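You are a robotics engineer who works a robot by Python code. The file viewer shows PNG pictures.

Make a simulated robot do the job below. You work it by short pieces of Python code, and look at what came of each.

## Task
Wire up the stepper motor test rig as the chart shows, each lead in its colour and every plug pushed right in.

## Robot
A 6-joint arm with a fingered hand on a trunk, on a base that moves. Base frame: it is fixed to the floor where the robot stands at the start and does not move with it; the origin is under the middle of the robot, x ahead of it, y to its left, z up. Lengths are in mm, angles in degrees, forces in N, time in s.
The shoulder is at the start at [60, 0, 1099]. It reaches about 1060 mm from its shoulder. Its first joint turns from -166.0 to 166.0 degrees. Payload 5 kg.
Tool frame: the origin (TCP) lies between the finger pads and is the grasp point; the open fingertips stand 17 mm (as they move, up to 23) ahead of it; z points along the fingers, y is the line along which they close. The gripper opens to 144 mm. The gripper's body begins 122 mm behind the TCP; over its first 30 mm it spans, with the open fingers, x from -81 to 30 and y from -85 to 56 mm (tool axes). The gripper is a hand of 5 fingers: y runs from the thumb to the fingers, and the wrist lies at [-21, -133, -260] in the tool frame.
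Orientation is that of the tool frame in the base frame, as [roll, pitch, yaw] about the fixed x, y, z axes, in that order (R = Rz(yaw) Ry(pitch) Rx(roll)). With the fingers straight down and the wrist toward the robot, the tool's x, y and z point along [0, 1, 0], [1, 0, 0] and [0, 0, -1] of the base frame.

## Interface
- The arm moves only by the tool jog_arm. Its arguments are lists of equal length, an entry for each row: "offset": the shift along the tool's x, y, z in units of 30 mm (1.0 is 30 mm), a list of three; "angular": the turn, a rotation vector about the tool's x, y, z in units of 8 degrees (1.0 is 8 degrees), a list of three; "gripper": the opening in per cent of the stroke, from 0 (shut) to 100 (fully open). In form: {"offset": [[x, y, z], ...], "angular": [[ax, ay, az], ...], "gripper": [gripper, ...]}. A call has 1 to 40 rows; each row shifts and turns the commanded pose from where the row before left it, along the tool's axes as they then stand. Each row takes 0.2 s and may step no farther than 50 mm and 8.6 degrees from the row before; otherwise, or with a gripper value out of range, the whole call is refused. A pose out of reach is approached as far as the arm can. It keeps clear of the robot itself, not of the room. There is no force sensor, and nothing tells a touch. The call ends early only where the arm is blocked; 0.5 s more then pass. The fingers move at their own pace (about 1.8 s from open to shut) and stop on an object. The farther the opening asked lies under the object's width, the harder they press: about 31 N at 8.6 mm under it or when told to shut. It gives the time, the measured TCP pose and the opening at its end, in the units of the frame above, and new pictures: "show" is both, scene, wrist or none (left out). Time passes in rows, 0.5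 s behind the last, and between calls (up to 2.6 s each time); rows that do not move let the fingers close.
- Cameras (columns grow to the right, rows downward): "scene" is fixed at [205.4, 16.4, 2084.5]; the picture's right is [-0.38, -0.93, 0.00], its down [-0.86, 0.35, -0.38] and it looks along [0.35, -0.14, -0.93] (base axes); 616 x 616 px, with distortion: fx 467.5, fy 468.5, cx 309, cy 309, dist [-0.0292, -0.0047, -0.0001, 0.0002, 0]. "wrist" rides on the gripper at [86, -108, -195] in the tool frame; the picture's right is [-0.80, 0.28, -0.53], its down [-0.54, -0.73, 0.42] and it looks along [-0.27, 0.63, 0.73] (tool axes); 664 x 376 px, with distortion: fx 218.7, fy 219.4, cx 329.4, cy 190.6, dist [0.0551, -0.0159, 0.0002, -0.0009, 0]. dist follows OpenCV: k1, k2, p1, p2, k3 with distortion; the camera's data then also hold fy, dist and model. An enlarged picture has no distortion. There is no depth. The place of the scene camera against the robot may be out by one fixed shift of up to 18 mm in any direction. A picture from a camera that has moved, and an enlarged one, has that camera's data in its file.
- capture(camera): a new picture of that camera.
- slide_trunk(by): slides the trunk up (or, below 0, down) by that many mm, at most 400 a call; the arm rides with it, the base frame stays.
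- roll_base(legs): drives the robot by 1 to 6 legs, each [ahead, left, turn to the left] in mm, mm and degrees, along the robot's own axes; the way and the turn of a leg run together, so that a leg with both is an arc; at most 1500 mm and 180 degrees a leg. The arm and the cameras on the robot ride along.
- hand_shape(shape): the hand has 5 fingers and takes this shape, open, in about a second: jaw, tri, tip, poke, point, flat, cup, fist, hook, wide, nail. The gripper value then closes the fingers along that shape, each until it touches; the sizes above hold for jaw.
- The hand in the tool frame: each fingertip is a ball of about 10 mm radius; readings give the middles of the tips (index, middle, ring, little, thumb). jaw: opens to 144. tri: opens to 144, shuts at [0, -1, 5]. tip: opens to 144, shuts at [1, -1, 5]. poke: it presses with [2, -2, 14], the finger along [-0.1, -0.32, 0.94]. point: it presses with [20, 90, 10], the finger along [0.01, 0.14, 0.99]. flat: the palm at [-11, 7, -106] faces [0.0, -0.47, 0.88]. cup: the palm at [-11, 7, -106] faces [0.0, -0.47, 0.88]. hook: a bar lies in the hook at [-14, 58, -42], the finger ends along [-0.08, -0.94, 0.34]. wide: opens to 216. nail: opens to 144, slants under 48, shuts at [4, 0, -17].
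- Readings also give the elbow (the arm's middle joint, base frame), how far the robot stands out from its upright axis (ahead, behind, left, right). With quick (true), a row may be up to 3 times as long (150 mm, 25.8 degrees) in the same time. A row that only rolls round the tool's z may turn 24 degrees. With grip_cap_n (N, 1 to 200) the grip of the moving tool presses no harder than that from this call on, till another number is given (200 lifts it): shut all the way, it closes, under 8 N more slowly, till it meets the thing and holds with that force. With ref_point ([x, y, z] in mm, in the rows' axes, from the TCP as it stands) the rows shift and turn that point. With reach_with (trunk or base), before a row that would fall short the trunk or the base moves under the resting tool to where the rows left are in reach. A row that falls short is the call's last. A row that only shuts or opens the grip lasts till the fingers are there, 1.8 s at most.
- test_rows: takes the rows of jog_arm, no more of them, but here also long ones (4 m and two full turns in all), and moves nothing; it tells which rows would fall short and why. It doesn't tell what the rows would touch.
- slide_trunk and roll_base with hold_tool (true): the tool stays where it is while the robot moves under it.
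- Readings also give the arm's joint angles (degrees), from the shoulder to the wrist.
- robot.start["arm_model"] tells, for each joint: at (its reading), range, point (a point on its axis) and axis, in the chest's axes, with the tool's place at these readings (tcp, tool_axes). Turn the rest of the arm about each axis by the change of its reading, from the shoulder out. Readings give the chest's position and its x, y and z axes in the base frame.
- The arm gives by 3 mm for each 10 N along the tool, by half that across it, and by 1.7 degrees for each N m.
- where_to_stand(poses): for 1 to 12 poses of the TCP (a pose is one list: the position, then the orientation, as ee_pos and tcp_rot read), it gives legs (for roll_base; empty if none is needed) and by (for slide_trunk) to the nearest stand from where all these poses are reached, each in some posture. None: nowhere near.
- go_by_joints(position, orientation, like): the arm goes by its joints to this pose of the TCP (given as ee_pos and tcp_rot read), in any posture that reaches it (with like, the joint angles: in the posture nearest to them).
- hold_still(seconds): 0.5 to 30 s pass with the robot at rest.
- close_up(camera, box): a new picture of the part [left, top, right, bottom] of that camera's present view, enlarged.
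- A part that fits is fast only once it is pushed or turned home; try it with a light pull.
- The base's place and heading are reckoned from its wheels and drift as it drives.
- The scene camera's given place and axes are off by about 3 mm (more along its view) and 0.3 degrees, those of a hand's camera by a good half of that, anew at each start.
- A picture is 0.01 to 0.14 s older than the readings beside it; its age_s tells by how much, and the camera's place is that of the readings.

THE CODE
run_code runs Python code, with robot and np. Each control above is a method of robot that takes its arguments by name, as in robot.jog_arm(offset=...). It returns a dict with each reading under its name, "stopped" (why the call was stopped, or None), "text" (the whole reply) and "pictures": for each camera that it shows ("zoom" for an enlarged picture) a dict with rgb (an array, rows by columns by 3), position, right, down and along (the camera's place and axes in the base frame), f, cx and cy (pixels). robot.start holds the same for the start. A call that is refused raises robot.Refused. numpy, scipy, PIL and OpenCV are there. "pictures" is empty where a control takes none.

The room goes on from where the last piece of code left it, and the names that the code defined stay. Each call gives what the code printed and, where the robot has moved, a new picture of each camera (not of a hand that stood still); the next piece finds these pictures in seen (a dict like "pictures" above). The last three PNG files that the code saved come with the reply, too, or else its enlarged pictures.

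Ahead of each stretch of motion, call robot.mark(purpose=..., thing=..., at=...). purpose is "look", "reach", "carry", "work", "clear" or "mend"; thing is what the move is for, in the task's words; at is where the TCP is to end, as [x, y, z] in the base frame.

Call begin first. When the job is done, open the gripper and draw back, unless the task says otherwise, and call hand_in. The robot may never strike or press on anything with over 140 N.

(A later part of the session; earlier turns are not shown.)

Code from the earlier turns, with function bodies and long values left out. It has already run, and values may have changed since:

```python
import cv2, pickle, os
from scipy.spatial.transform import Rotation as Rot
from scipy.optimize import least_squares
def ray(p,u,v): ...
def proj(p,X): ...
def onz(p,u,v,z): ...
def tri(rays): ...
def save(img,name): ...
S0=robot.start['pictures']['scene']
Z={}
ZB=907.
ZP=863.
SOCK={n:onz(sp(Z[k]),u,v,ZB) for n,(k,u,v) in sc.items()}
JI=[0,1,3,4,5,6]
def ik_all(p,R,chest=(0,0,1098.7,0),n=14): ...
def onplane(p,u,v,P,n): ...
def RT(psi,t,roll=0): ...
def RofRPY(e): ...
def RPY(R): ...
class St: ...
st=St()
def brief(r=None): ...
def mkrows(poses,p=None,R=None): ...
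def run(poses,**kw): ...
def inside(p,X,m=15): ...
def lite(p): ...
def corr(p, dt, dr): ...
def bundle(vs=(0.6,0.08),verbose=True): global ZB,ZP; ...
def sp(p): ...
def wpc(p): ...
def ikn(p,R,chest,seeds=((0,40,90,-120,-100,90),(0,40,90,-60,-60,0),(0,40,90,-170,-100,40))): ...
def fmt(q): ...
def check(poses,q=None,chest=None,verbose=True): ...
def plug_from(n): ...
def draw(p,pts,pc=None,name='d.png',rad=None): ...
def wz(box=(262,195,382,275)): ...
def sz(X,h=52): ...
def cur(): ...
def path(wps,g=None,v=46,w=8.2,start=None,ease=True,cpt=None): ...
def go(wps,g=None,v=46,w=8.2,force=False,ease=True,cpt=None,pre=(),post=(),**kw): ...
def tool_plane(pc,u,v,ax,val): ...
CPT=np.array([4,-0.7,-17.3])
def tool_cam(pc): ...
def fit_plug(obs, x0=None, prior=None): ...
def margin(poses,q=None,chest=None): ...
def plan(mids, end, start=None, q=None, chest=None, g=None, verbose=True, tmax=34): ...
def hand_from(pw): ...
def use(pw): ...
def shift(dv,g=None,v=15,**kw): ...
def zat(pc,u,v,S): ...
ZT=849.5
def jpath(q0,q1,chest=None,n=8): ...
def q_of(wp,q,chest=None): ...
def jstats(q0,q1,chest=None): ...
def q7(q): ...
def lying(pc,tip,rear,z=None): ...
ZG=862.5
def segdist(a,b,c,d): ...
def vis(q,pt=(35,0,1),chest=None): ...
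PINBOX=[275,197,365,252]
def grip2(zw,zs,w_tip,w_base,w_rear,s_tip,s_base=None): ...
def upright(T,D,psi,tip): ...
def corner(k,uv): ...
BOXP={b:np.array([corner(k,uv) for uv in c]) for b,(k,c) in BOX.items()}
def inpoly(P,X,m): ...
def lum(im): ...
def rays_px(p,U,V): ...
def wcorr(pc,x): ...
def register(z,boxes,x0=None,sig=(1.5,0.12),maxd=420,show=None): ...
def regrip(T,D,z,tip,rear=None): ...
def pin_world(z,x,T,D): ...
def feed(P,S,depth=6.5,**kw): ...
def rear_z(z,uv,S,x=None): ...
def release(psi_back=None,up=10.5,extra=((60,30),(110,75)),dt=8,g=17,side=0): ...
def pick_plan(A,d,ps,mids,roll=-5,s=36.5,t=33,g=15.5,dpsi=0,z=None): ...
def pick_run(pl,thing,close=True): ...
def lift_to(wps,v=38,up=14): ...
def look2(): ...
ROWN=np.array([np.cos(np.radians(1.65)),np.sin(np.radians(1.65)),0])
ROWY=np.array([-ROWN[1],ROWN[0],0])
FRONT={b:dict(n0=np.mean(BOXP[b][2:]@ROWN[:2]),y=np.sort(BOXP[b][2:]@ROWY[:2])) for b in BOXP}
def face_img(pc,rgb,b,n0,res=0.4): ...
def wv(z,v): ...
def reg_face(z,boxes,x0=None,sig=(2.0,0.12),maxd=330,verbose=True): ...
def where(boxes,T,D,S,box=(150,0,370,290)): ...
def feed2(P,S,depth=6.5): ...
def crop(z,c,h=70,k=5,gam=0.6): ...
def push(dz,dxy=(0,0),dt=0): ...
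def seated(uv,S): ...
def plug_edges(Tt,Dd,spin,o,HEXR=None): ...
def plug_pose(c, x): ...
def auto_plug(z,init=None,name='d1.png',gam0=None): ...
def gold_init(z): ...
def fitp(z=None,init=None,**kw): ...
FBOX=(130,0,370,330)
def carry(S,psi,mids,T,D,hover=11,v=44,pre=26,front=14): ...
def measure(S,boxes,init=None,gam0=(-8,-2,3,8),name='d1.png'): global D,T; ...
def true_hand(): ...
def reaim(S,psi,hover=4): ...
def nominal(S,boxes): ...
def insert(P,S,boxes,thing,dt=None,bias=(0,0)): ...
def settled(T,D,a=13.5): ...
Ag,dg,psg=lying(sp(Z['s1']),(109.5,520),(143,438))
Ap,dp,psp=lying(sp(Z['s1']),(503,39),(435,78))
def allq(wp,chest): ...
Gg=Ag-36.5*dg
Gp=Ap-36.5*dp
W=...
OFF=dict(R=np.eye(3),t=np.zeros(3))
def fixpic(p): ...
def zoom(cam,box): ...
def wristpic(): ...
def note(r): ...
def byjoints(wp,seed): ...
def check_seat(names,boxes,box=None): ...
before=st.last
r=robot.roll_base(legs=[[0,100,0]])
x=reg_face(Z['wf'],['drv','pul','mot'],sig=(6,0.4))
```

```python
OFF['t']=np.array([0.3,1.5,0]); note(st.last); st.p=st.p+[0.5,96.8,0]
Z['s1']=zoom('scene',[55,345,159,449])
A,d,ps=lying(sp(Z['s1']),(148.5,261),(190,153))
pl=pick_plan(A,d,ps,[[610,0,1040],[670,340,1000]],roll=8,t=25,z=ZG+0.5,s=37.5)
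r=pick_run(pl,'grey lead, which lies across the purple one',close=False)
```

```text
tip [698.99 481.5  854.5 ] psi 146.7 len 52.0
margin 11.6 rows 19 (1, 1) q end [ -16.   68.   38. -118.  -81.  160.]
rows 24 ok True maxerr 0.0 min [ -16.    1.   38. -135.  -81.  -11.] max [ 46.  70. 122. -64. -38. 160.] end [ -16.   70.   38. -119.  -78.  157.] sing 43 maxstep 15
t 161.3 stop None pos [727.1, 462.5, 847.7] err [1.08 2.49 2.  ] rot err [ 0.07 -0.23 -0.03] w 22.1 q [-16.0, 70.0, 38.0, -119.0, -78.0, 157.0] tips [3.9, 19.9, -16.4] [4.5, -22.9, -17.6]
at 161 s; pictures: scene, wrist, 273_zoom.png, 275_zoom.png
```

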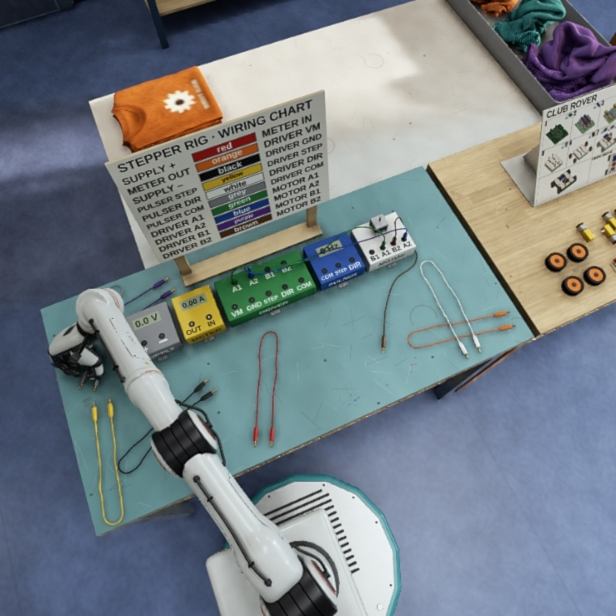

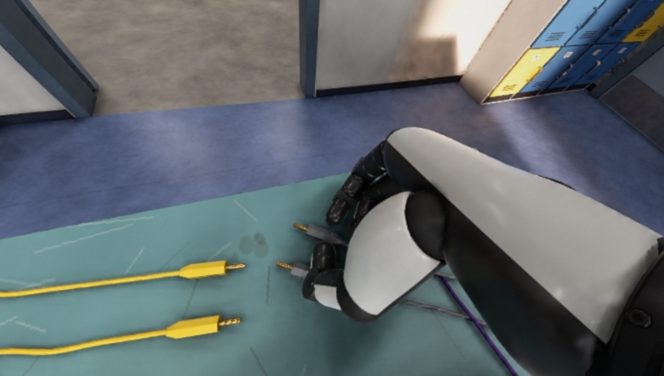

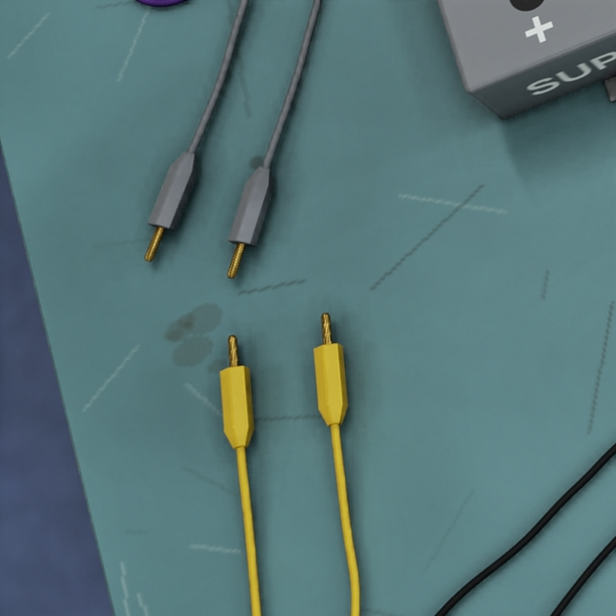

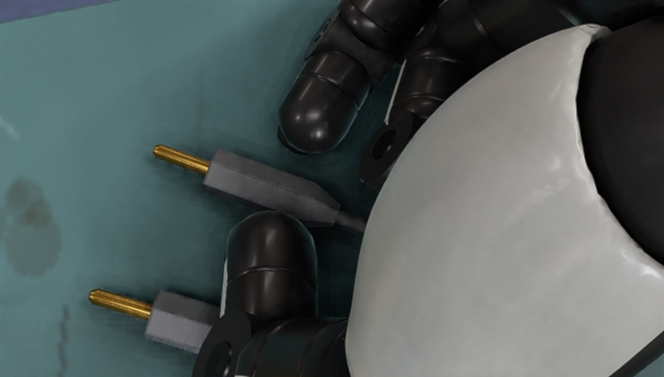

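```python
r=run([(st.p,st.R,0)])
robot.mark(purpose='carry',thing='grey lead, lifted off the purple one and laid at the front',at=[420,-195,848])
c=cur(); r=lift_to([[c[0]+12,c[1]-12,c[2]+60,c[3]+2,14,2]],v=24)
Z['pin']=zoom('wrist',PINBOX); T,D=fitp(gam0=(-5,0,5),name=None); save(Z['pin']['rgb'],'d1.png')
```

```text
t 162.9 stop None pos [729.1, 462.2, 845.2] err [ 3.08  2.19 -0.5 ] rot err [-0.07 -0.12 -0.04] w 3.4 q [-16.0, 70.0, 38.0, -119.0, -78.0, 157.0] tips [5.5, 9.8, -16.1] [2.8, -15.2, -17.6]
rows 6 ok True maxerr 0.0 min [ -16.   57.   39. -122.  -79.  142.] max [ -16.   69.   53. -119.  -67.  158.] end [ -16.   57.   53. -122.  -67.  142.] sing 45 maxstep 5
t 165.2 stop None pos [741.0, 446.5, 903.0] err [-0.83 -1.16 -2.23] rot err [-0.14  0.21 -0.09] w 2.1 q [-16.0, 56.0, 54.0, -122.0, -67.0, 142.0] tips [5.5, 9.8, -16.1] [1.8, -14.0, -16.6]
init [  1. 139. 179.  22.]
plug fit px [138.47 179.78  20.62  -3.24  -4.48] others [(np.float64(1.59), np.float64(-3.2)), (np.float64(1.57), np.float64(-3.3)), (np.float64(1.55), np.float64(-3.1)), (np.float64(1.55), np.float64(-0.0)), (np.float64(1.52), np.float64(-0.0))] 
 T [37.63  0.06  6.08] a 21.7 b -0.1 grip at 39.9
at 165 s; pictures: scene, wrist, d1.png
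```

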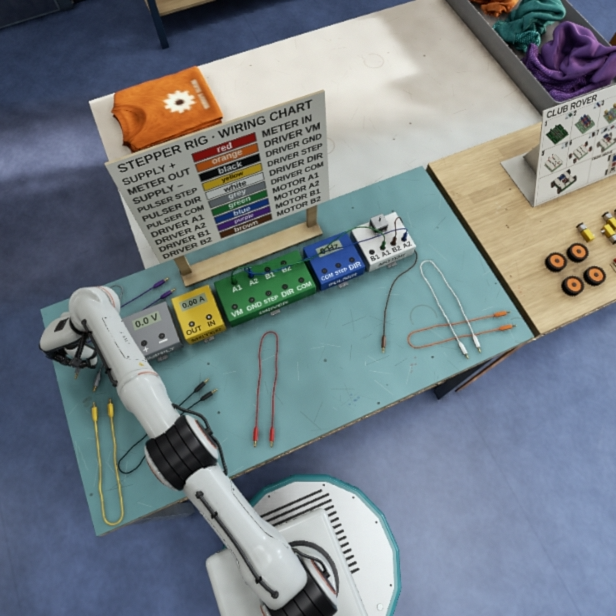

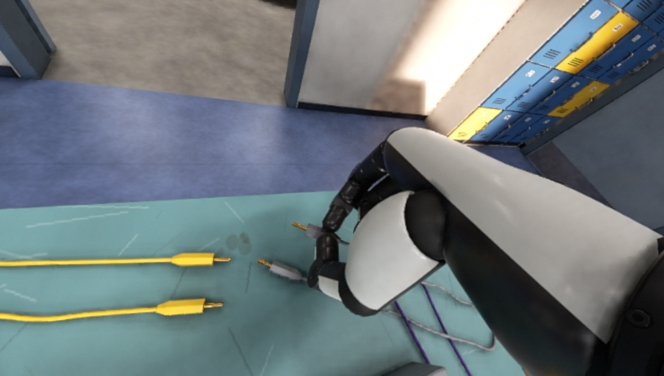

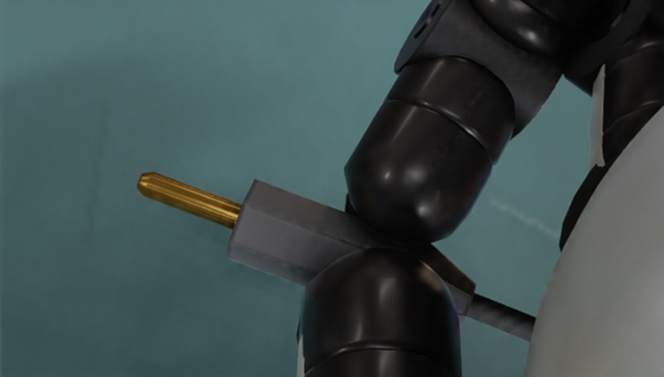

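```python
def smooth_path(wps,n=None,g=None,start=None,v=46,w=8.2):
    fine,end=path(wps,g=g,v=v/6,w=w/6,start=start,ease=False); N=len(fine)
    n=n or int(np.ceil(N/6*1.6)); tt=np.arange(1,n+1)/n; s=tt-np.sin(2*np.pi*tt)/(2*np.pi); s=0.6*s+0.4*(3*tt**2-2*tt**3)
    s=0.85*s+0.15*tt
    return [fine[max(0,min(N-1,int(round(a*N))-1))] for a in s],end
def go_smooth(wps,n=None,g=None,**kw):
    poses,end=smooth_path(wps,n,g)
    while True:
        rw=mkrows(poses)
        if np.linalg.norm(rw['offset'],axis=1).max()*30<49.5 and np.linalg.norm(rw['angular'],axis=1).max()*8<8.55: break
        poses,end=smooth_path(wps,len(poses)+2,g)
    ok,Q=check(poses); assert ok
    r=run(poses,**kw); st.psi,st.t,st.roll=end[3:]; return r
r=go([[800,415,1060,158,-22],[840,392,1260,168,-52],[845,380,1400,172,-66],[845,378,1485,174,-70]],v=34)
Z['a']=zoom('wrist',[0,60,330,376])
```

```text
t 169.5 stop None pos [864.0, 373.8, 1481.7] err [ 1.7  -1.55 -1.14] rot err [-0.12  0.21 -0.08] w 0.4 q [-17.0, 35.0, 27.0, -145.0, -54.0, 98.0] tips [4.9, 10.2, -16.5] [3.4, -12.5, -17.1]
at 170 s; pictures: scene, wrist, 282_zoom.png
```

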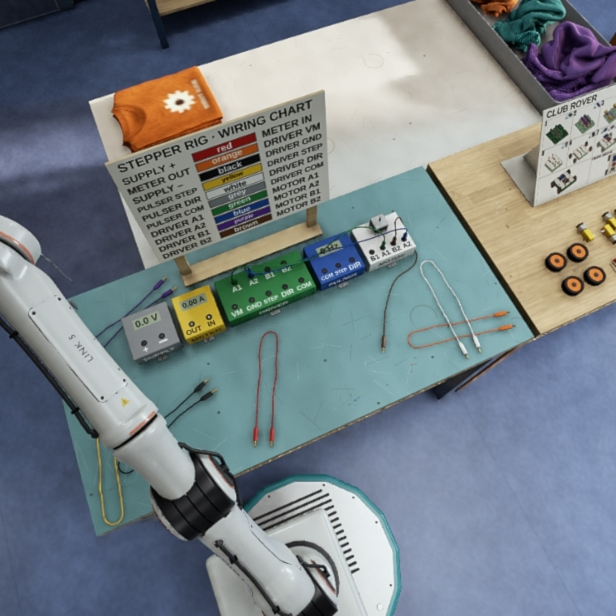

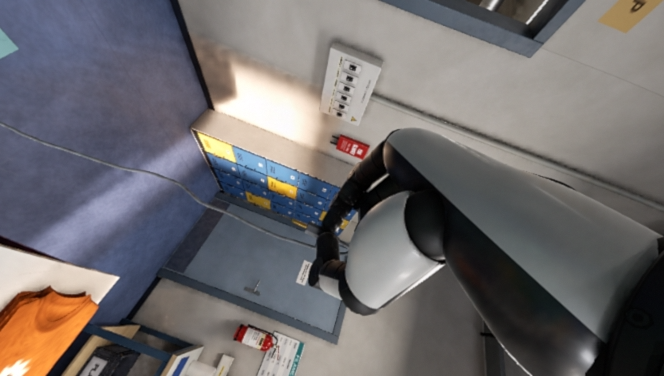

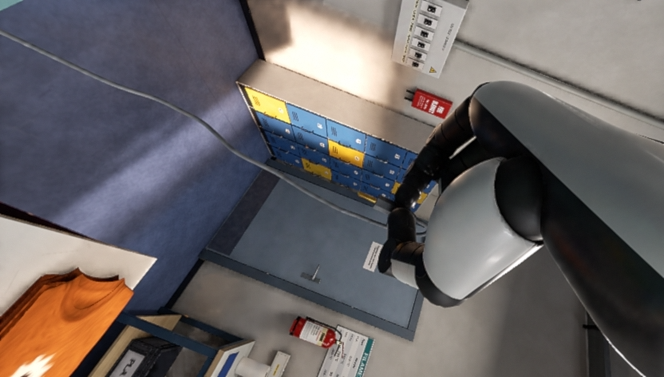

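```python
Z['s1']=zoom('scene',[50,250,190,390]); robot.capture(camera='wrist')['text']
```

```text
at 174 s; pictures: 284_zoom.png
```

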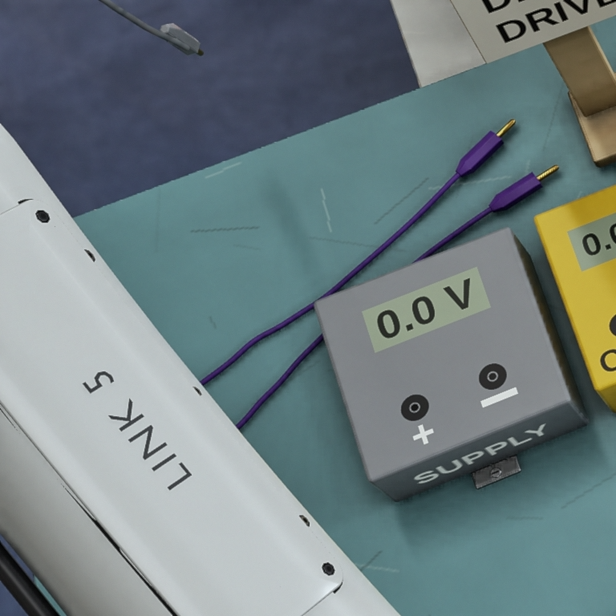

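```python
r=go_smooth([[660,330,1490,176,-66],[480,60,1490,174,-60],[385,-265,1470,168,-54]],n=30)
Z['a']=zoom('wrist',[0,0,330,300])
```

```text
rows 32 ok True maxerr 0.0 min [ -18.  -25.   34. -145. -152.   78.] max [ 76.  31.  93. -48. -45. 101.] end [  76.   11.   56.  -48. -152.  101.] sing 39 maxstep 11
t 181.2 stop None pos [503.9, 76.5, 1483.5] err [103.06 345.71  20.43] rot err [-1.05 -6.22  6.63] w 0.4 q [31.0, -24.0, 92.0, -92.0, -95.0, 78.0] tips [4.8, 10.1, -15.6] [3.8, -13.0, -18.2]
at 182 s; pictures: scene, wrist, 287_zoom.png
```

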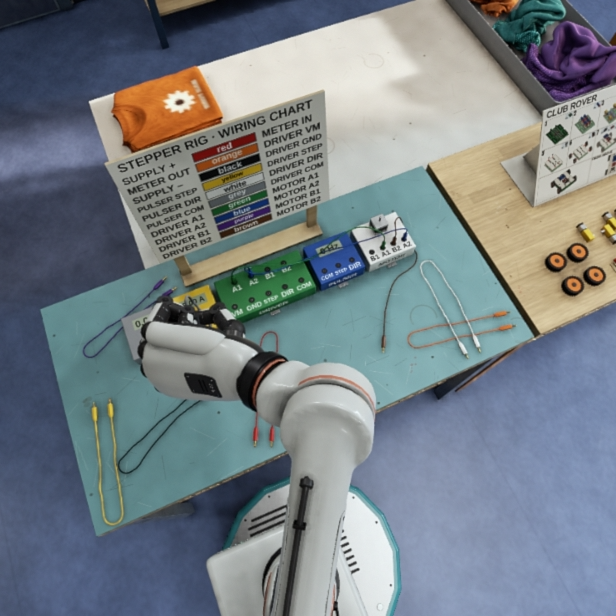

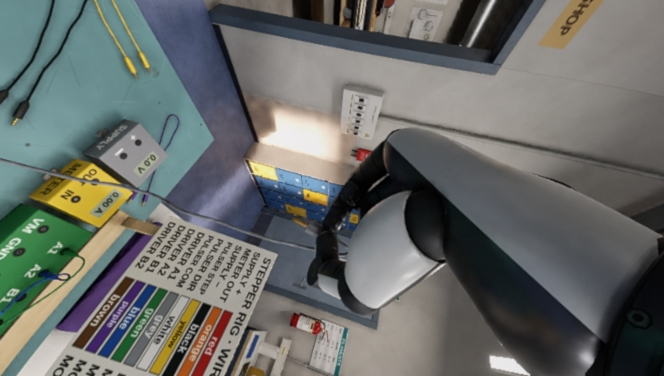

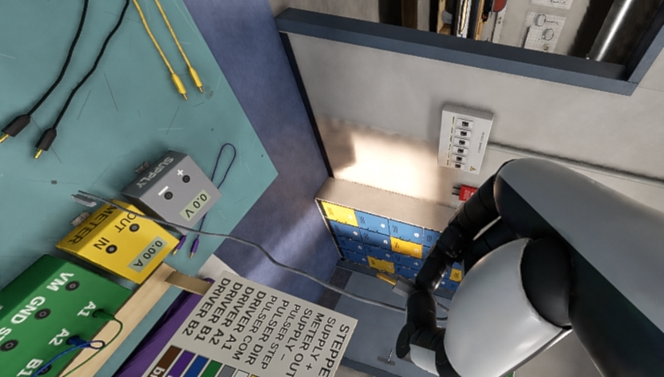

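```python
print(r['text']); print({k:v for k,v in r.items() if k not in ('text','pictures')}.keys())
```

```text
time_s: 181.2
ee_pos: [503.9, 76.5, 1483.5]
tcp_rot: [-179.8, 60.3, 174.8]
gripper_width: 0.4
shape: nail
fingertips: [[4.8, 10.1, -15.6], [-12.2, -2.7, -84.4], [-36.0, -5.2, -92.3], [-52.6, -8.5, -100.4], [3.8, -13.0, -18.2]]
joint angles: [31.2, -24.2, 0.0, 91.6, -92.3, -95.1, 78.0]
elbow: [-33.4, 153.3, 1436.8]
out of reach, approached as far as the arm can: row 18 (row 18: the arm would meet the robot's body; short by 21.0 mm and 0.0 degrees)
joints allow a turn about the tool's z of: [0.0, -120.0]
trunk travel left (down, up): [-508.0, 82.0]
robot x, y, heading: [-2.2, 96.2, 0.2]
stands out: [507.0, 319.0, 319.0, 319.0]
chest position: [-1.0, 96.6, 1097.4]
chest axes: [[1.0, 0.0008, -0.0002], [-0.0008, 1.0, -0.0004], [0.0002, 0.0004, 1.0]]
dict_keys(['stopped', 'time_s', 'ee_pos', 'tcp_rot', 'gripper_width', 'shape', 'fingertips', 'joint angles', 'elbow', 'out of reach, approached as far as the arm can', "joints allow a turn about the tool's z of", 'trunk travel left (down, up)', 'robot x, y, heading', 'stands out', 'chest position', 'chest axes'])
at 182 s; pictures: none, as the robot has not moved
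```

```python
def angles_of(R,psi0):
    s=least_squares(lambda a:Rot.from_matrix(RT(*a)@R.T).as_rotvec(),[psi0,st.t,0]); return s.x
t=robot.test_rows(offset=[[0,0,0]],angular=[[0,0,0]],gripper=[0]); print(t['text'])
print([ (np.array(r['ee_pos'])+RofRPY(r['tcp_rot'])@np.array(f)).round() for f in (r['fingertips'][0],r['fingertips'][4])])
poses,_=smooth_path([[660,330,1490,176,-66],[480,60,1490,174,-60],[385,-265,1470,168,-54]],32,start=[845,378,1485,174,-70,0]); print(poses[16][0],poses[17][0],RPY(poses[17][1]))
```

```text
every row is in reach
fingertips at the last pose, as now bent (base frame): [[493.0, 91.0, 1485.0], [441.0, 83.0, 1534.0], [445.0, 80.0, 1559.0], [447.0, 79.0, 1577.0], [489.0, 68.0, 1487.0]]
[array([ 489.,   88., 1487.]), array([ 485.,   65., 1489.])]
[ 516.15  103.41 1485.07] [ 497.93   61.22 1484.83] [-180.     60.05  174.02]
at 186 s; pictures: scene, wrist
```

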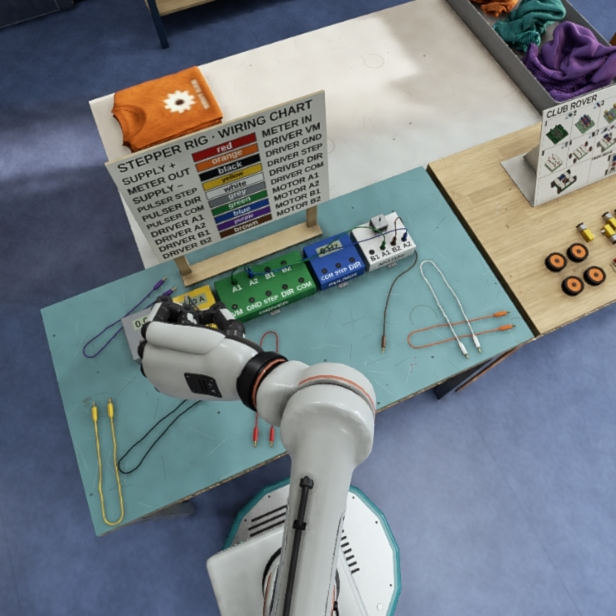

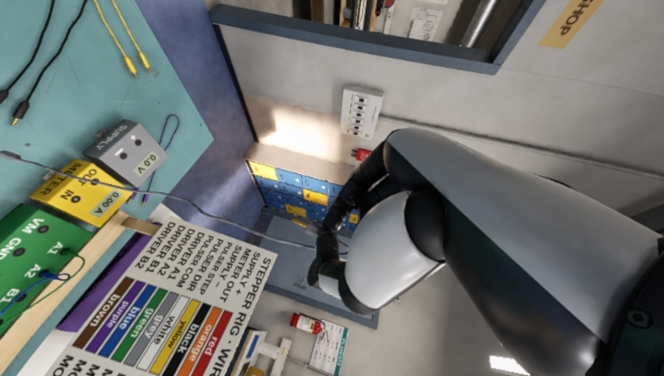

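```python
import re,ast
def resync(R=None):
    t=robot.test_rows(offset=[[0,0,0]],angular=[[0,0,0]],gripper=[st.g]); tips=np.array(ast.literal_eval(t['text'].split('(base frame): ')[1].split('\n')[0]))@OFF['R'].T+OFF['t']
    st.R=st.mR if R is None else R; st.p=(tips-np.array(st.last['fingertips'])@st.R.T).mean(0); st.psi,st.t,st.roll=angles_of(st.R,st.psi); print('resynced',st.p,st.psi,st.t,st.roll)
resync(poses[17][1])
def run(poses,test=True,**kw):
    r=None
    if test and len(poses)>7:
        t=robot.test_rows(**mkrows(poses[:40]))
        if 'every row is in reach' not in t['text']: print(t['text']); raise RuntimeError('rows not in reach; nothing moved')
    for i in range(0,len(poses),40):
        ch=poses[i:i+40]
        r=robot.jog_arm(**mkrows(ch),**kw); note(r)
        st.p,st.R,st.g=np.array(ch[-1][0],float),ch[-1][1],ch[-1][2]
        if r['stopped'] or 'out of reach' in r['text']:
            print('STOPPED',r['text']); resync(); raise RuntimeError('move ended early')
    brief(r); return r
r=go_smooth([[490,-60,1478,168,-52],[440,-190,1470,163,-50],[390,-265,1462,160,-48]],n=18)
```

```text
resynced [ 508.13   80.89 1480.98] 174.0234075074605 -60.04643578295885 -2.7973417998650163e-07
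rows 18 ok True maxerr 0.0 min [  31.  -23.   57.  -93. -141.   79.] max [ 73.   9.  91. -63. -95. 100.] end [  73.    9.   57.  -63. -141.  100.] sing 57 maxstep 5
t 194.3 stop None pos [405.7, -271.0, 1452.9] err [ 1.16  0.15 -0.5 ] rot err [-0.14 -0.38  0.  ] w 1.6 q [73.0, 8.0, 59.0, -64.0, -140.0, 98.0] tips [5.1, 9.8, -16.0] [2.5, -14.2, -17.2]
at 195 s; pictures: scene, wrist
```

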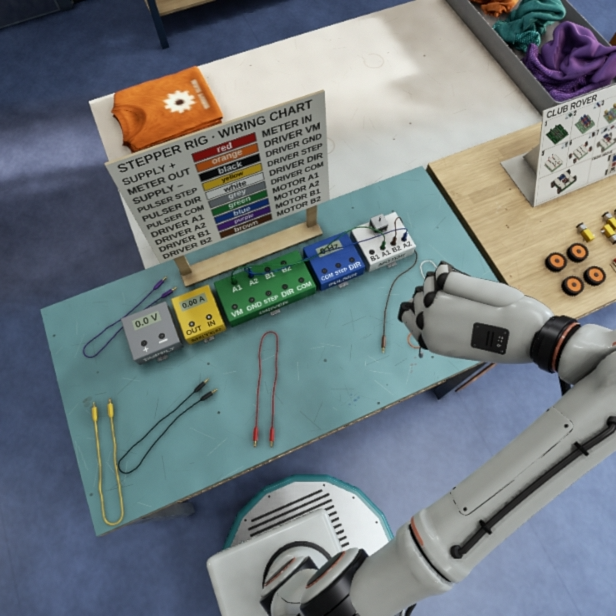

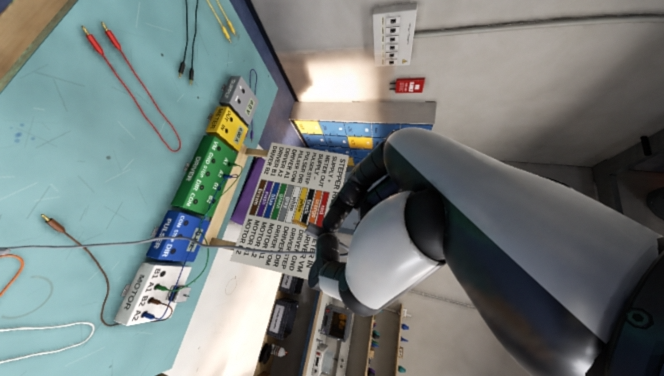

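```python
ims=[]
for k in range(6):
    h=robot.hold_still(seconds=0.5) if k else None
    z=zoom('scene',[290,290,450,450]); ims.append(cv2.resize(z['rgb'],(400,400),interpolation=cv2.INTER_AREA)); print(h and h['time_s'],end=' ')
save(np.vstack([np.hstack(ims[:3]),np.hstack(ims[3:])]),'d1.png')
print(proj(sp(S0),[[420,-275,925],[420,-175,925],[420,-375,925]]))
```

```text
None 198.8 200.0 200.5 201.0 201.5 [[383.27 372.35]
 [347.5  387.1 ]
 [418.13 357.94]]
at 202 s; pictures: scene, wrist, d1.png
```

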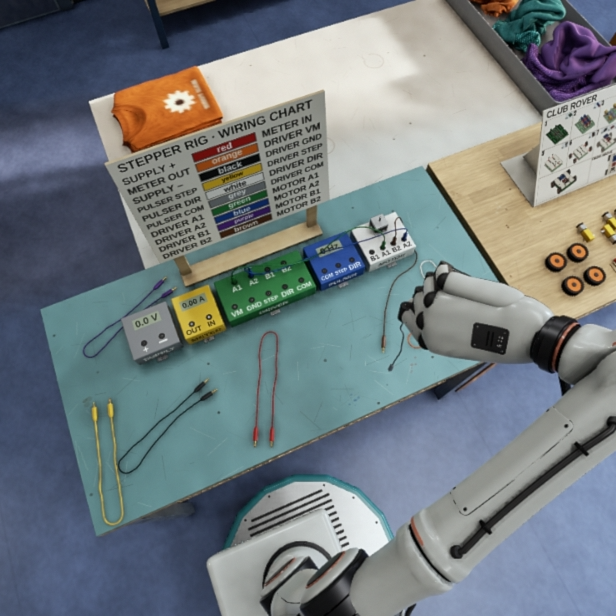

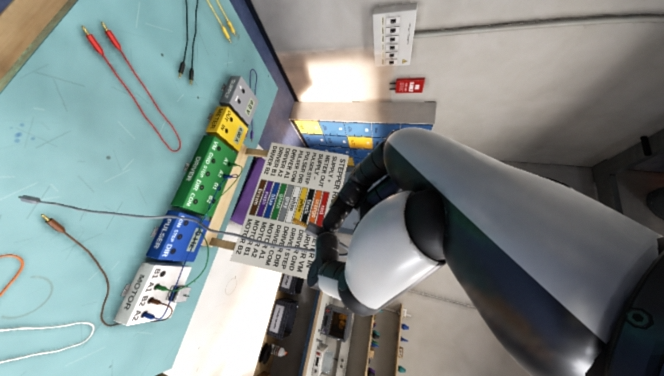

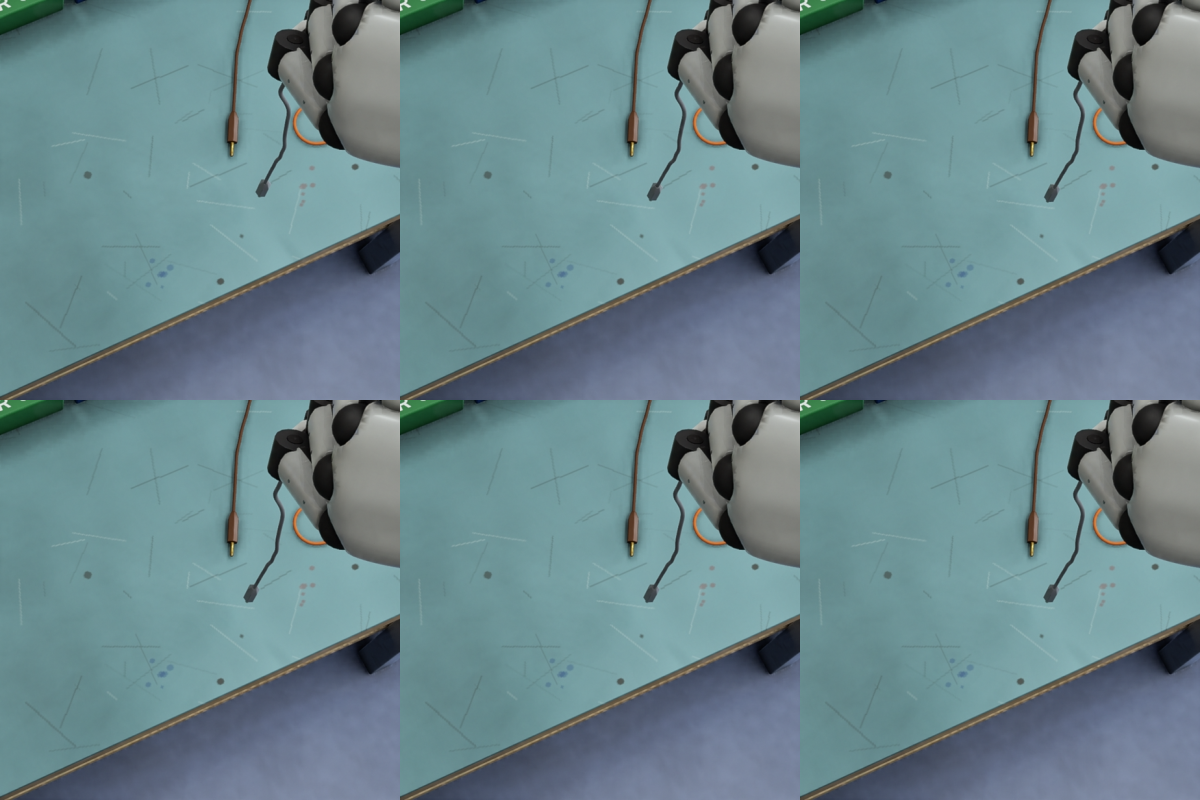

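```python
X,e=tri([ray(sp(seen['scene']),389.5,369),ray(wpc(fixpic(seen['wrist'])),19,198)]); c=cur(); off=X-c[:3]; print(X,e,off)
L=np.array([400,-262]); h0=ZT-off[2]
wps=[[L[0]-off[0],L[1]-off[1],h0+5,160,-48],[L[0]-off[0]+70,L[1]-off[1]+2,h0-65,160,-46],[610,-245,h0-240,160,-42],[650,-205,h0-305,160,-38],[610,-172,h0-385,163,-25],[500,-176,935,172,5],[440,-180,885,176,18],[436,-180,ZG+3,176,18]]
poses,end=path(wps,v=36); print(check(poses)[0])
```

```text
[ 424.16 -297.93  904.26] [np.float64(1.737377802746955), np.float64(1.7373778027466404)] [  34.16  -32.93 -557.74]
rows 25 ok True maxerr 0.0 min [  41.   -3.   64. -127. -140.   54.] max [ 75.  46.  91. -65. -76.  96.] end [  42.   46.   83. -127. -106.   85.] sing 64 maxstep 11
True
at 202 s; pictures: none, as the robot has not moved
```

```python
wps[2]=[610,-228,h0-240,160,-42]; wps[3]=[648,-190,h0-305,160,-38]; wps[4]=[608,-165,h0-385,163,-25]
poses,end=path(wps[:-1],v=36); p2,end=path([wps[-1]],start=end,v=8,ease=False)
r=run(poses+p2+[p2[-1]]); st.psi,st.t,st.roll=end[3:]
robot.mark(purpose='clear',thing='grey lead laid at the front',at=[460,-150,980])
c=cur(); r=go([c+[0,0,30,0,0,0],[500,-100,1000,165,-15,0]],g=17,pre=[17,17])
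save(zoom('scene',[270,280,450,460])['rgb'],'d1.png'); Z['s_pur']=zoom('scene',[100,255,204,359]); save(Z['s_pur']['rgb'],'d2.png')
```

```text
t 208.1 stop None pos [438.6, -182.2, 847.9] err [ 4.39 -1.51  0.09] rot err [ 0.06 -0.51  0.17] w 1.5 q [42.0, 46.0, 83.0, -127.0, -106.0, 84.0] tips [5.1, 9.8, -16.0] [3.9, -13.1, -17.2]
t 211.7 stop None pos [509.9, -103.2, 986.5] err [ 1.96 -0.22  2.18] rot err [ 0.04 -0.22  0.03] w 24.3 q [40.0, 13.0, 110.0, -114.0, -81.0, 62.0] tips [2.5, 22.6, -16.1] [3.2, -22.7, -18.1]
at 212 s; pictures: scene, wrist, d1.png, d2.png
```

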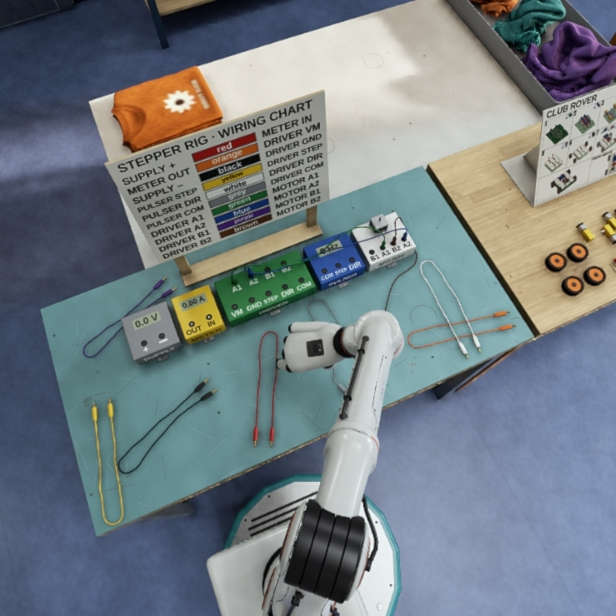

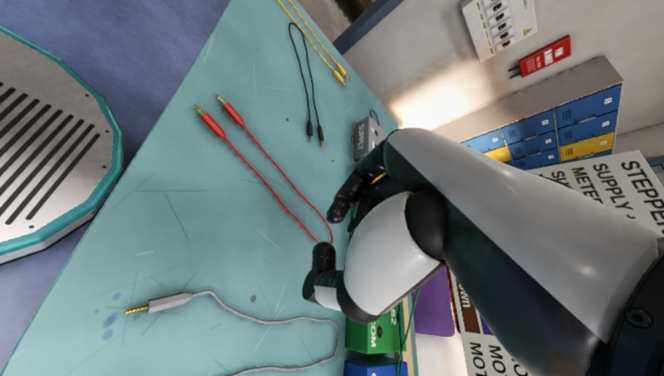

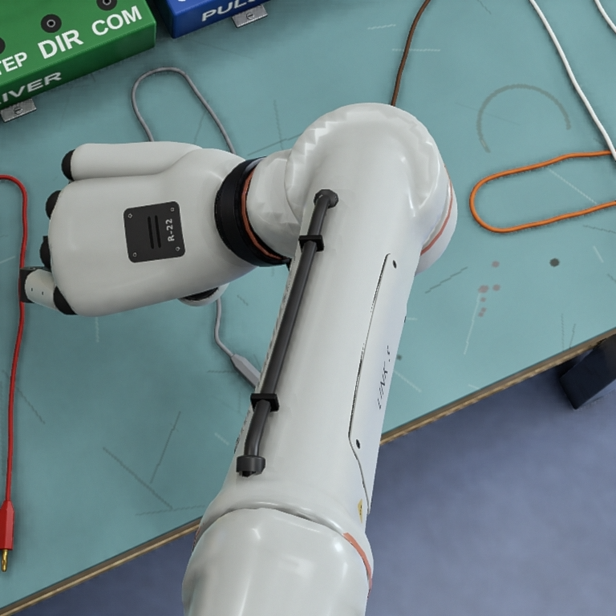

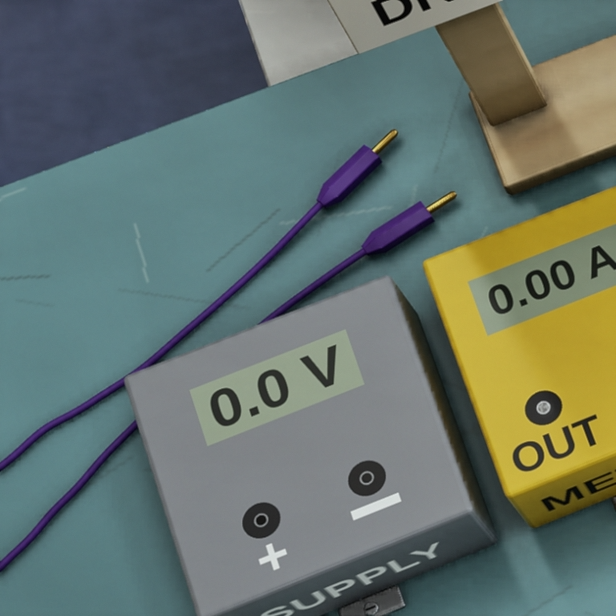

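```python
CB,e=tri([ray(sp(Z['s_chart']),160,522),ray(wv(Z['w2_sup'],'w2'),523,93)]); print('board lower left',CB,e)
print('board top left',onplane(sp(Z['s_chart']),18,272,CB,ROWN),'post foot',onz(sp(Z['s_pur']),492,125,ZT+11),'base',onz(sp(Z['s_pur']),470,93,ZT+11),onz(sp(Z['s_pur']),508,185,ZT+11))
Ap,dp,psp=lying(sp(Z['s_pur']),(397,131),(321,204)); A2,d2,_=lying(sp(Z['s_pur']),(457,193),(366,250))
HS=np.array([[4,22,-16.5,10],[5,46,-22,12],[8,68,-43,12],[12,45,-92,14],[3,-23,-18,10.5],[3,-52,-26,13],[5,-58,-44,14],[6,-62,-62,17],[8,-62,-84,21],[10,-60,-105,24],[-12,7,-42,11],[-12,45,-46,12],[-35,42,-52,12],[-35,5,-52,11],[-58,33,-62,12],[-55,2,-62,11],[-68,35,-110,14],[-68,-10,-140,14],[-60,-50,-165,16],[-21,-75,-185,38],[-21,-133,-260,50],[88,-113,-202,18]],float)
def boxd(X,lo,hi): return np.linalg.norm(np.maximum(0,np.maximum(np.array(lo)-X,X-np.array(hi))),axis=1)
def clear(wp,plugs=()):
    R=RT(*wp[3:]); X=np.array(wp[:3],float)+(HS[:,:3]-CPT)@R.T; Q=np.c_[X@ROWN,X@ROWY,X[:,2]]; o={}
    cb=np.array([CB@ROWN,CB@ROWY])
    for b in BOXP: o[b]=boxd(Q,[711.5,FRONT[b]['y'][0],800],[842,FRONT[b]['y'][1],ZB])
    o['board']=boxd(Q,[cb[0],cb[1]-500,CB[2]],[cb[0]+8,cb[1],1390]); o['post']=boxd(Q,[cb[0]+5,cb[1]-75,850],[cb[0]+22,cb[1]-40,1000]); o['table']=X[:,2]-ZT
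    for n in plugs: o[n]=np.linalg.norm(np.c_[X[:,:2]-SOCK[n][:2],np.maximum(0,X[:,2]-ZB-30)],axis=1)-6.2
    return {k:(int(round((v-HS[:,3]).min())),int((v-HS[:,3]).argmin())) for k,v in o.items() if (v-HS[:,3]).min()<30}
Gp=Ap-34*dp; yy=np.cross(-dp,[0,0,1])
for s in (16,42): print('neighbour lateral %.1f'%((A2-s*d2-Gp)@yy))
for t_ in (-5,-12,-18,-25):
    w=[*Gp[:2],ZG+1,psp-180,t_,8]; print(t_,clear(w),allq(w,st.chest))
```

```text
board lower left [904.22 159.89 981.63] [np.float64(0.13437233933162143), np.float64(0.13437233933136952)]
board top left [ 904.48  150.99 1372.78] post foot [914.6  125.81 860.5 ] base [936.   130.93 860.5 ] [879.76 127.91 860.5 ]
tip [932.85 171.35 854.5 ] psi 298.3 len 52.1
tip [888.4  153.14 854.5 ] psi 284.4 len 51.7
neighbour lateral -43.9
neighbour lateral -37.7
-5 {'sup': (18, 7), 'met': (17, 7), 'board': (-12, 18), 'post': (16, 18), 'table': (0, 1)} --
-12 {'sup': (14, 7), 'met': (15, 7), 'board': (-16, 18), 'table': (0, 1)} [25,-162,-57,167] [25,-13,58,-44]
-18 {'sup': (11, 7), 'met': (15, 7), 'board': (0, 18), 'table': (0, 1)} [35,-172,-49,168] [35,-18,49,-38]
-25 {'sup': (8, 7), 'met': (14, 7), 'board': (19, 18), 'table': (-1, 1)} [42,175,-43,172] [42,-27,43,-30]
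at 212 s; pictures: none, as the robot has not moved
```

```python
best=[]
for P0,P1 in [([640,180,1050],[720,250,1060]),([700,240,1050],[760,270,1050])]:
  for ps0 in (150,135,120):
    for t0 in (-55,-45,-35):
        q0=q_of(P0+[ps0,t0,0],[0,20,110,-80,-40,30])
        if q0 is None or q0[4]>-14: continue
        for ps1 in (130,118,105):
            for t1 in (-45,-35,-25):
                q1=q_of(P1+[ps1,t1,0],[0,20,110,-20,40,-40])
                if q1 is None or q1[4]<14: continue
                js=jstats(q0,q1); best.append((js['len']+np.abs(q1-q0)[3:].max(),P0,ps0,t0,P1,ps1,t1,q0[3:].round().tolist(),q1[3:].round().tolist(),{k:int(v) for k,v in js.items()}))
best.sort(key=lambda a:a[0])
for b in best[:6]: print(b[1:])
```

```text
([700, 240, 1050], 150, -55, [760, 270, 1050], 130, -25, [17.0, -15.0, -75.0], [-14.0, 27.0, -34.0], {'dev': 13, 'sink': 2, 'minz': 1036, 'maxx': 827, 'len': 70})
([640, 180, 1050], 150, -55, [720, 250, 1060], 130, -25, [-7.0, -17.0, -53.0], [-13.0, 25.0, -36.0], {'dev': 11, 'sink': 1, 'minz': 1043, 'maxx': 787, 'len': 104})
([640, 180, 1050], 150, -55, [720, 250, 1060], 118, -25, [-7.0, -17.0, -53.0], [-38.0, 31.0, -5.0], {'dev': 11, 'sink': 8, 'minz': 1037, 'maxx': 783, 'len': 102})
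([640, 180, 1050], 150, -55, [720, 250, 1060], 130, -35, [-7.0, -17.0, -53.0], [-45.0, 21.0, -6.0], {'dev': 15, 'sink': 7, 'minz': 1037, 'maxx': 778, 'len': 106})
([700, 240, 1050], 150, -55, [760, 270, 1050], 130, -35, [17.0, -15.0, -75.0], [-45.0, 22.0, -7.0], {'dev': 33, 'sink': 10, 'minz': 1029, 'maxx': 818, 'len': 94})
([700, 240, 1050], 150, -55, [760, 270, 1050], 118, -25, [17.0, -15.0, -75.0], [-37.0, 33.0, -6.0], {'dev': 33, 'sink': 10, 'minz': 1028, 'maxx': 823, 'len': 93})
at 212 s; pictures: none, as the robot has not moved
```

```python
robot.mark(purpose='reach',thing='purple lead, behind the supply',at=[917,201,848])
r=go([[570,40,1040,158,-33],[640,180,1050,150,-51]],g=14.5)
r=byjoints([720,250,1060,118,-25],[0,20,110,-30,35,-20])
hov=[Gp[0],Gp[1],ZG+45,psp-180,-25,8]
wps=[[850,262,1000,118,-25,4],[905,222,945,118,-25,8],hov]
poses,end=path(wps,v=36)
worst={}
for p_,R_,g_ in poses:
    for k,v in clear(np.r_[p_+R_@CPT,angles_of(R_,118)]).items(): worst[k]=min(worst.get(k,v),v)
print(worst); assert min(v[0] for v in worst.values())>8
r=go(wps,v=36)
Z['hw']=wz((270,185,400,295)); Z['hs']=sz(Gp)
```

```text
t 215.0 stop None pos [659.4, 173.1, 1041.4] err [ 5.53  1.97 -0.82] rot err [-0.42 -0.22 -0.01] w 19.5 q [-9.0, -1.0, 131.0, -23.0, -12.0, -38.0] tips [4.5, 21.0, -16.6] [3.1, -21.9, -17.1]
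joint move [ -8.6  -1.1 130.8 -23.2 -12.2 -38.1] -> [-17.  17.  98. -38.  31.  -5.] {'dev': 8, 'sink': 2, 'minz': 1040, 'maxx': 783, 'len': 94}
t 216.9 stop None pos [726.5, 239.8, 1046.1] err [1.05 0.63 0.09] rot err [0.09 0.25 0.02] w 19.5 q [-18.0, 17.0, 97.0, -37.0, 31.0, -5.0] tips [4.5, 21.0, -16.6] [3.1, -21.9, -17.1]
{'board': (19, 18), 'met': (29, 5)}
t 219.1 stop None pos [919.7, 190.5, 892.6] err [-0.8   0.94 -0.95] rot err [-0.26 -0.07  0.03] w 19.5 q [-10.0, 63.0, 42.0, -27.0, 47.0, -32.0] tips [4.5, 21.0, -16.6] [3.1, -21.9, -17.1]
at 219 s; pictures: scene, wrist, 319_zoom.png, 320_zoom.png
```

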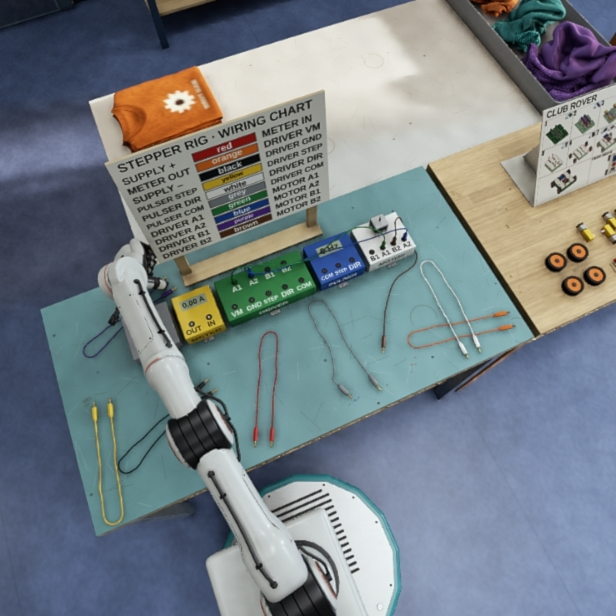

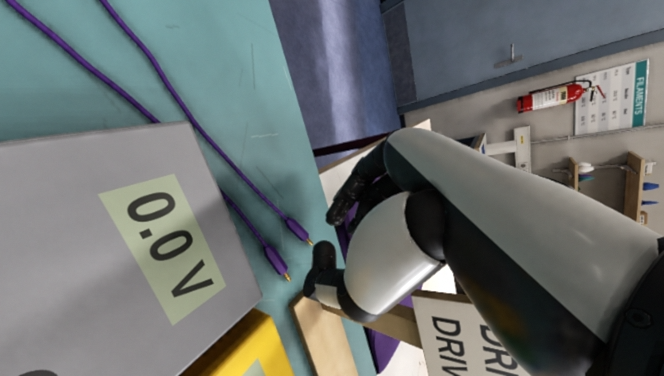

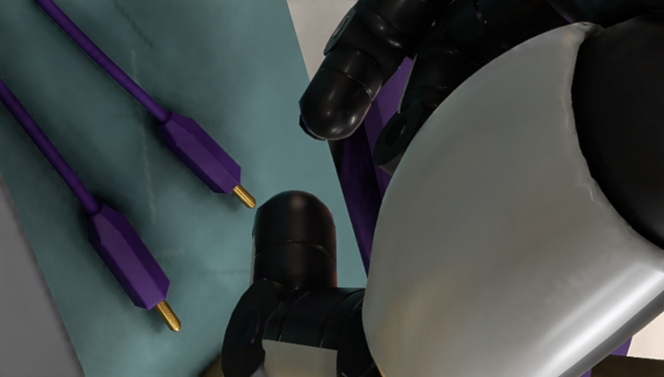

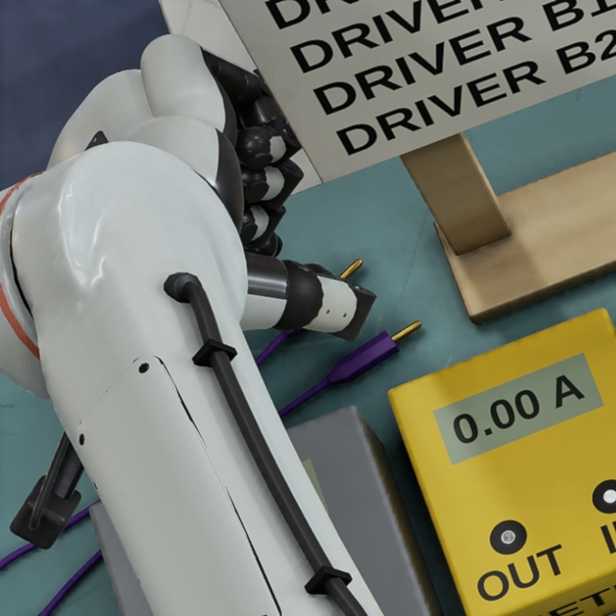

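```python
A,d,ps=lying(wpc(Z['hw']),(254,206),(165,119)); err=hand_from(Z['hw'])[0]-st.p; print(err)
G=(Ap-31*dp+A-31*d-err*[1,1,0])/2; print(G,Ap-31*dp)
r=go([[G[0],G[1],ZG+9,psp-180,-25,8],[G[0],G[1],ZG+0.5,psp-180,-25,8]],v=9,ease=False,post=[st.g,0])
Z['hw']=wz((270,185,400,295))
```

```text
tip [934.19 172.32 854.5 ] psi 298.8 len 52.3
[-2.01  0.93 -1.02]
[919.71 198.6  854.5 ] [918.14 198.64 854.5 ]
t 222.1 stop None pos [924.6, 187.1, 852.0] err [1.11 0.22 2.95] rot err [-0.21 -0.15 -0.03] w 3.6 q [-10.0, 67.0, 41.0, -27.0, 43.0, -30.0] tips [4.7, 12.1, -14.9] [2.2, -14.5, -18.4]
at 222 s; pictures: scene, wrist, 323_zoom.png
```

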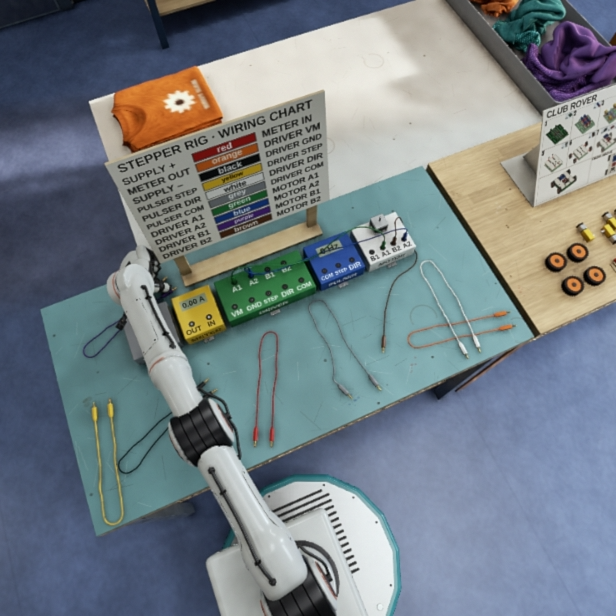

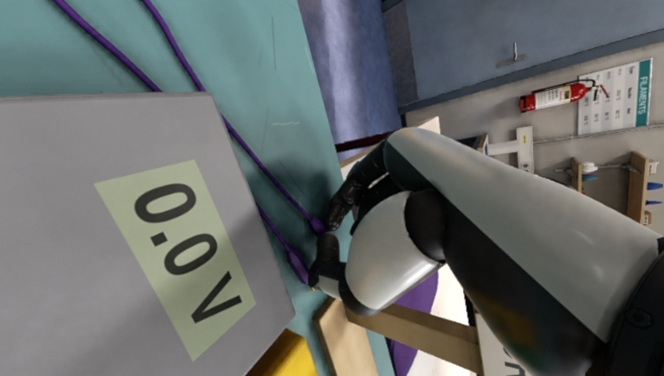

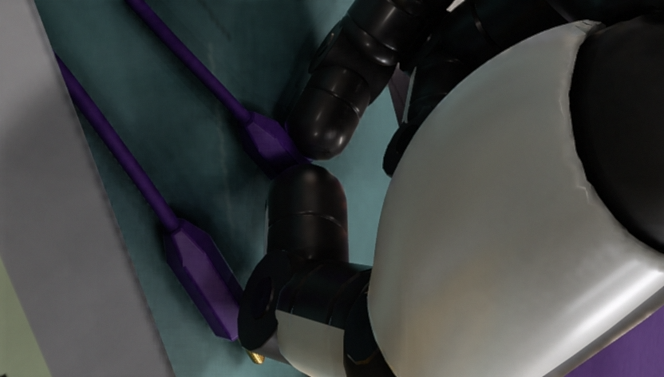

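```python
robot.mark(purpose='carry',thing='purple lead, out from behind the supply to the front, where it can be gripped for plugging',at=[440,-20,848])
r=lift_to([[915,210,915,118,-25,6],[890,245,975,118,-28,0]],v=24)
Z['hw']=wz((250,175,400,295)); Z['hs']=sz(cur()[:3])
```

```text
rows 8 ok True maxerr 0.0 min [-14.  48.  41. -35.  33. -31.] max [ -9.  66.  62. -26.  44. -13.] end [-14.  48.  62. -35.  33. -13.] sing 50 maxstep 6
t 224.9 stop None pos [896.9, 233.1, 959.7] err [ 1.11 -0.44 -1.9 ] rot err [-0.25  0.26  0.21] w 0.0 q [-14.0, 48.0, 62.0, -35.0, 33.0, -14.0] tips [6.1, 5.6, -17.8] [1.7, -9.3, -19.2]
at 225 s; pictures: scene, wrist, 327_zoom.png, 328_zoom.png
```

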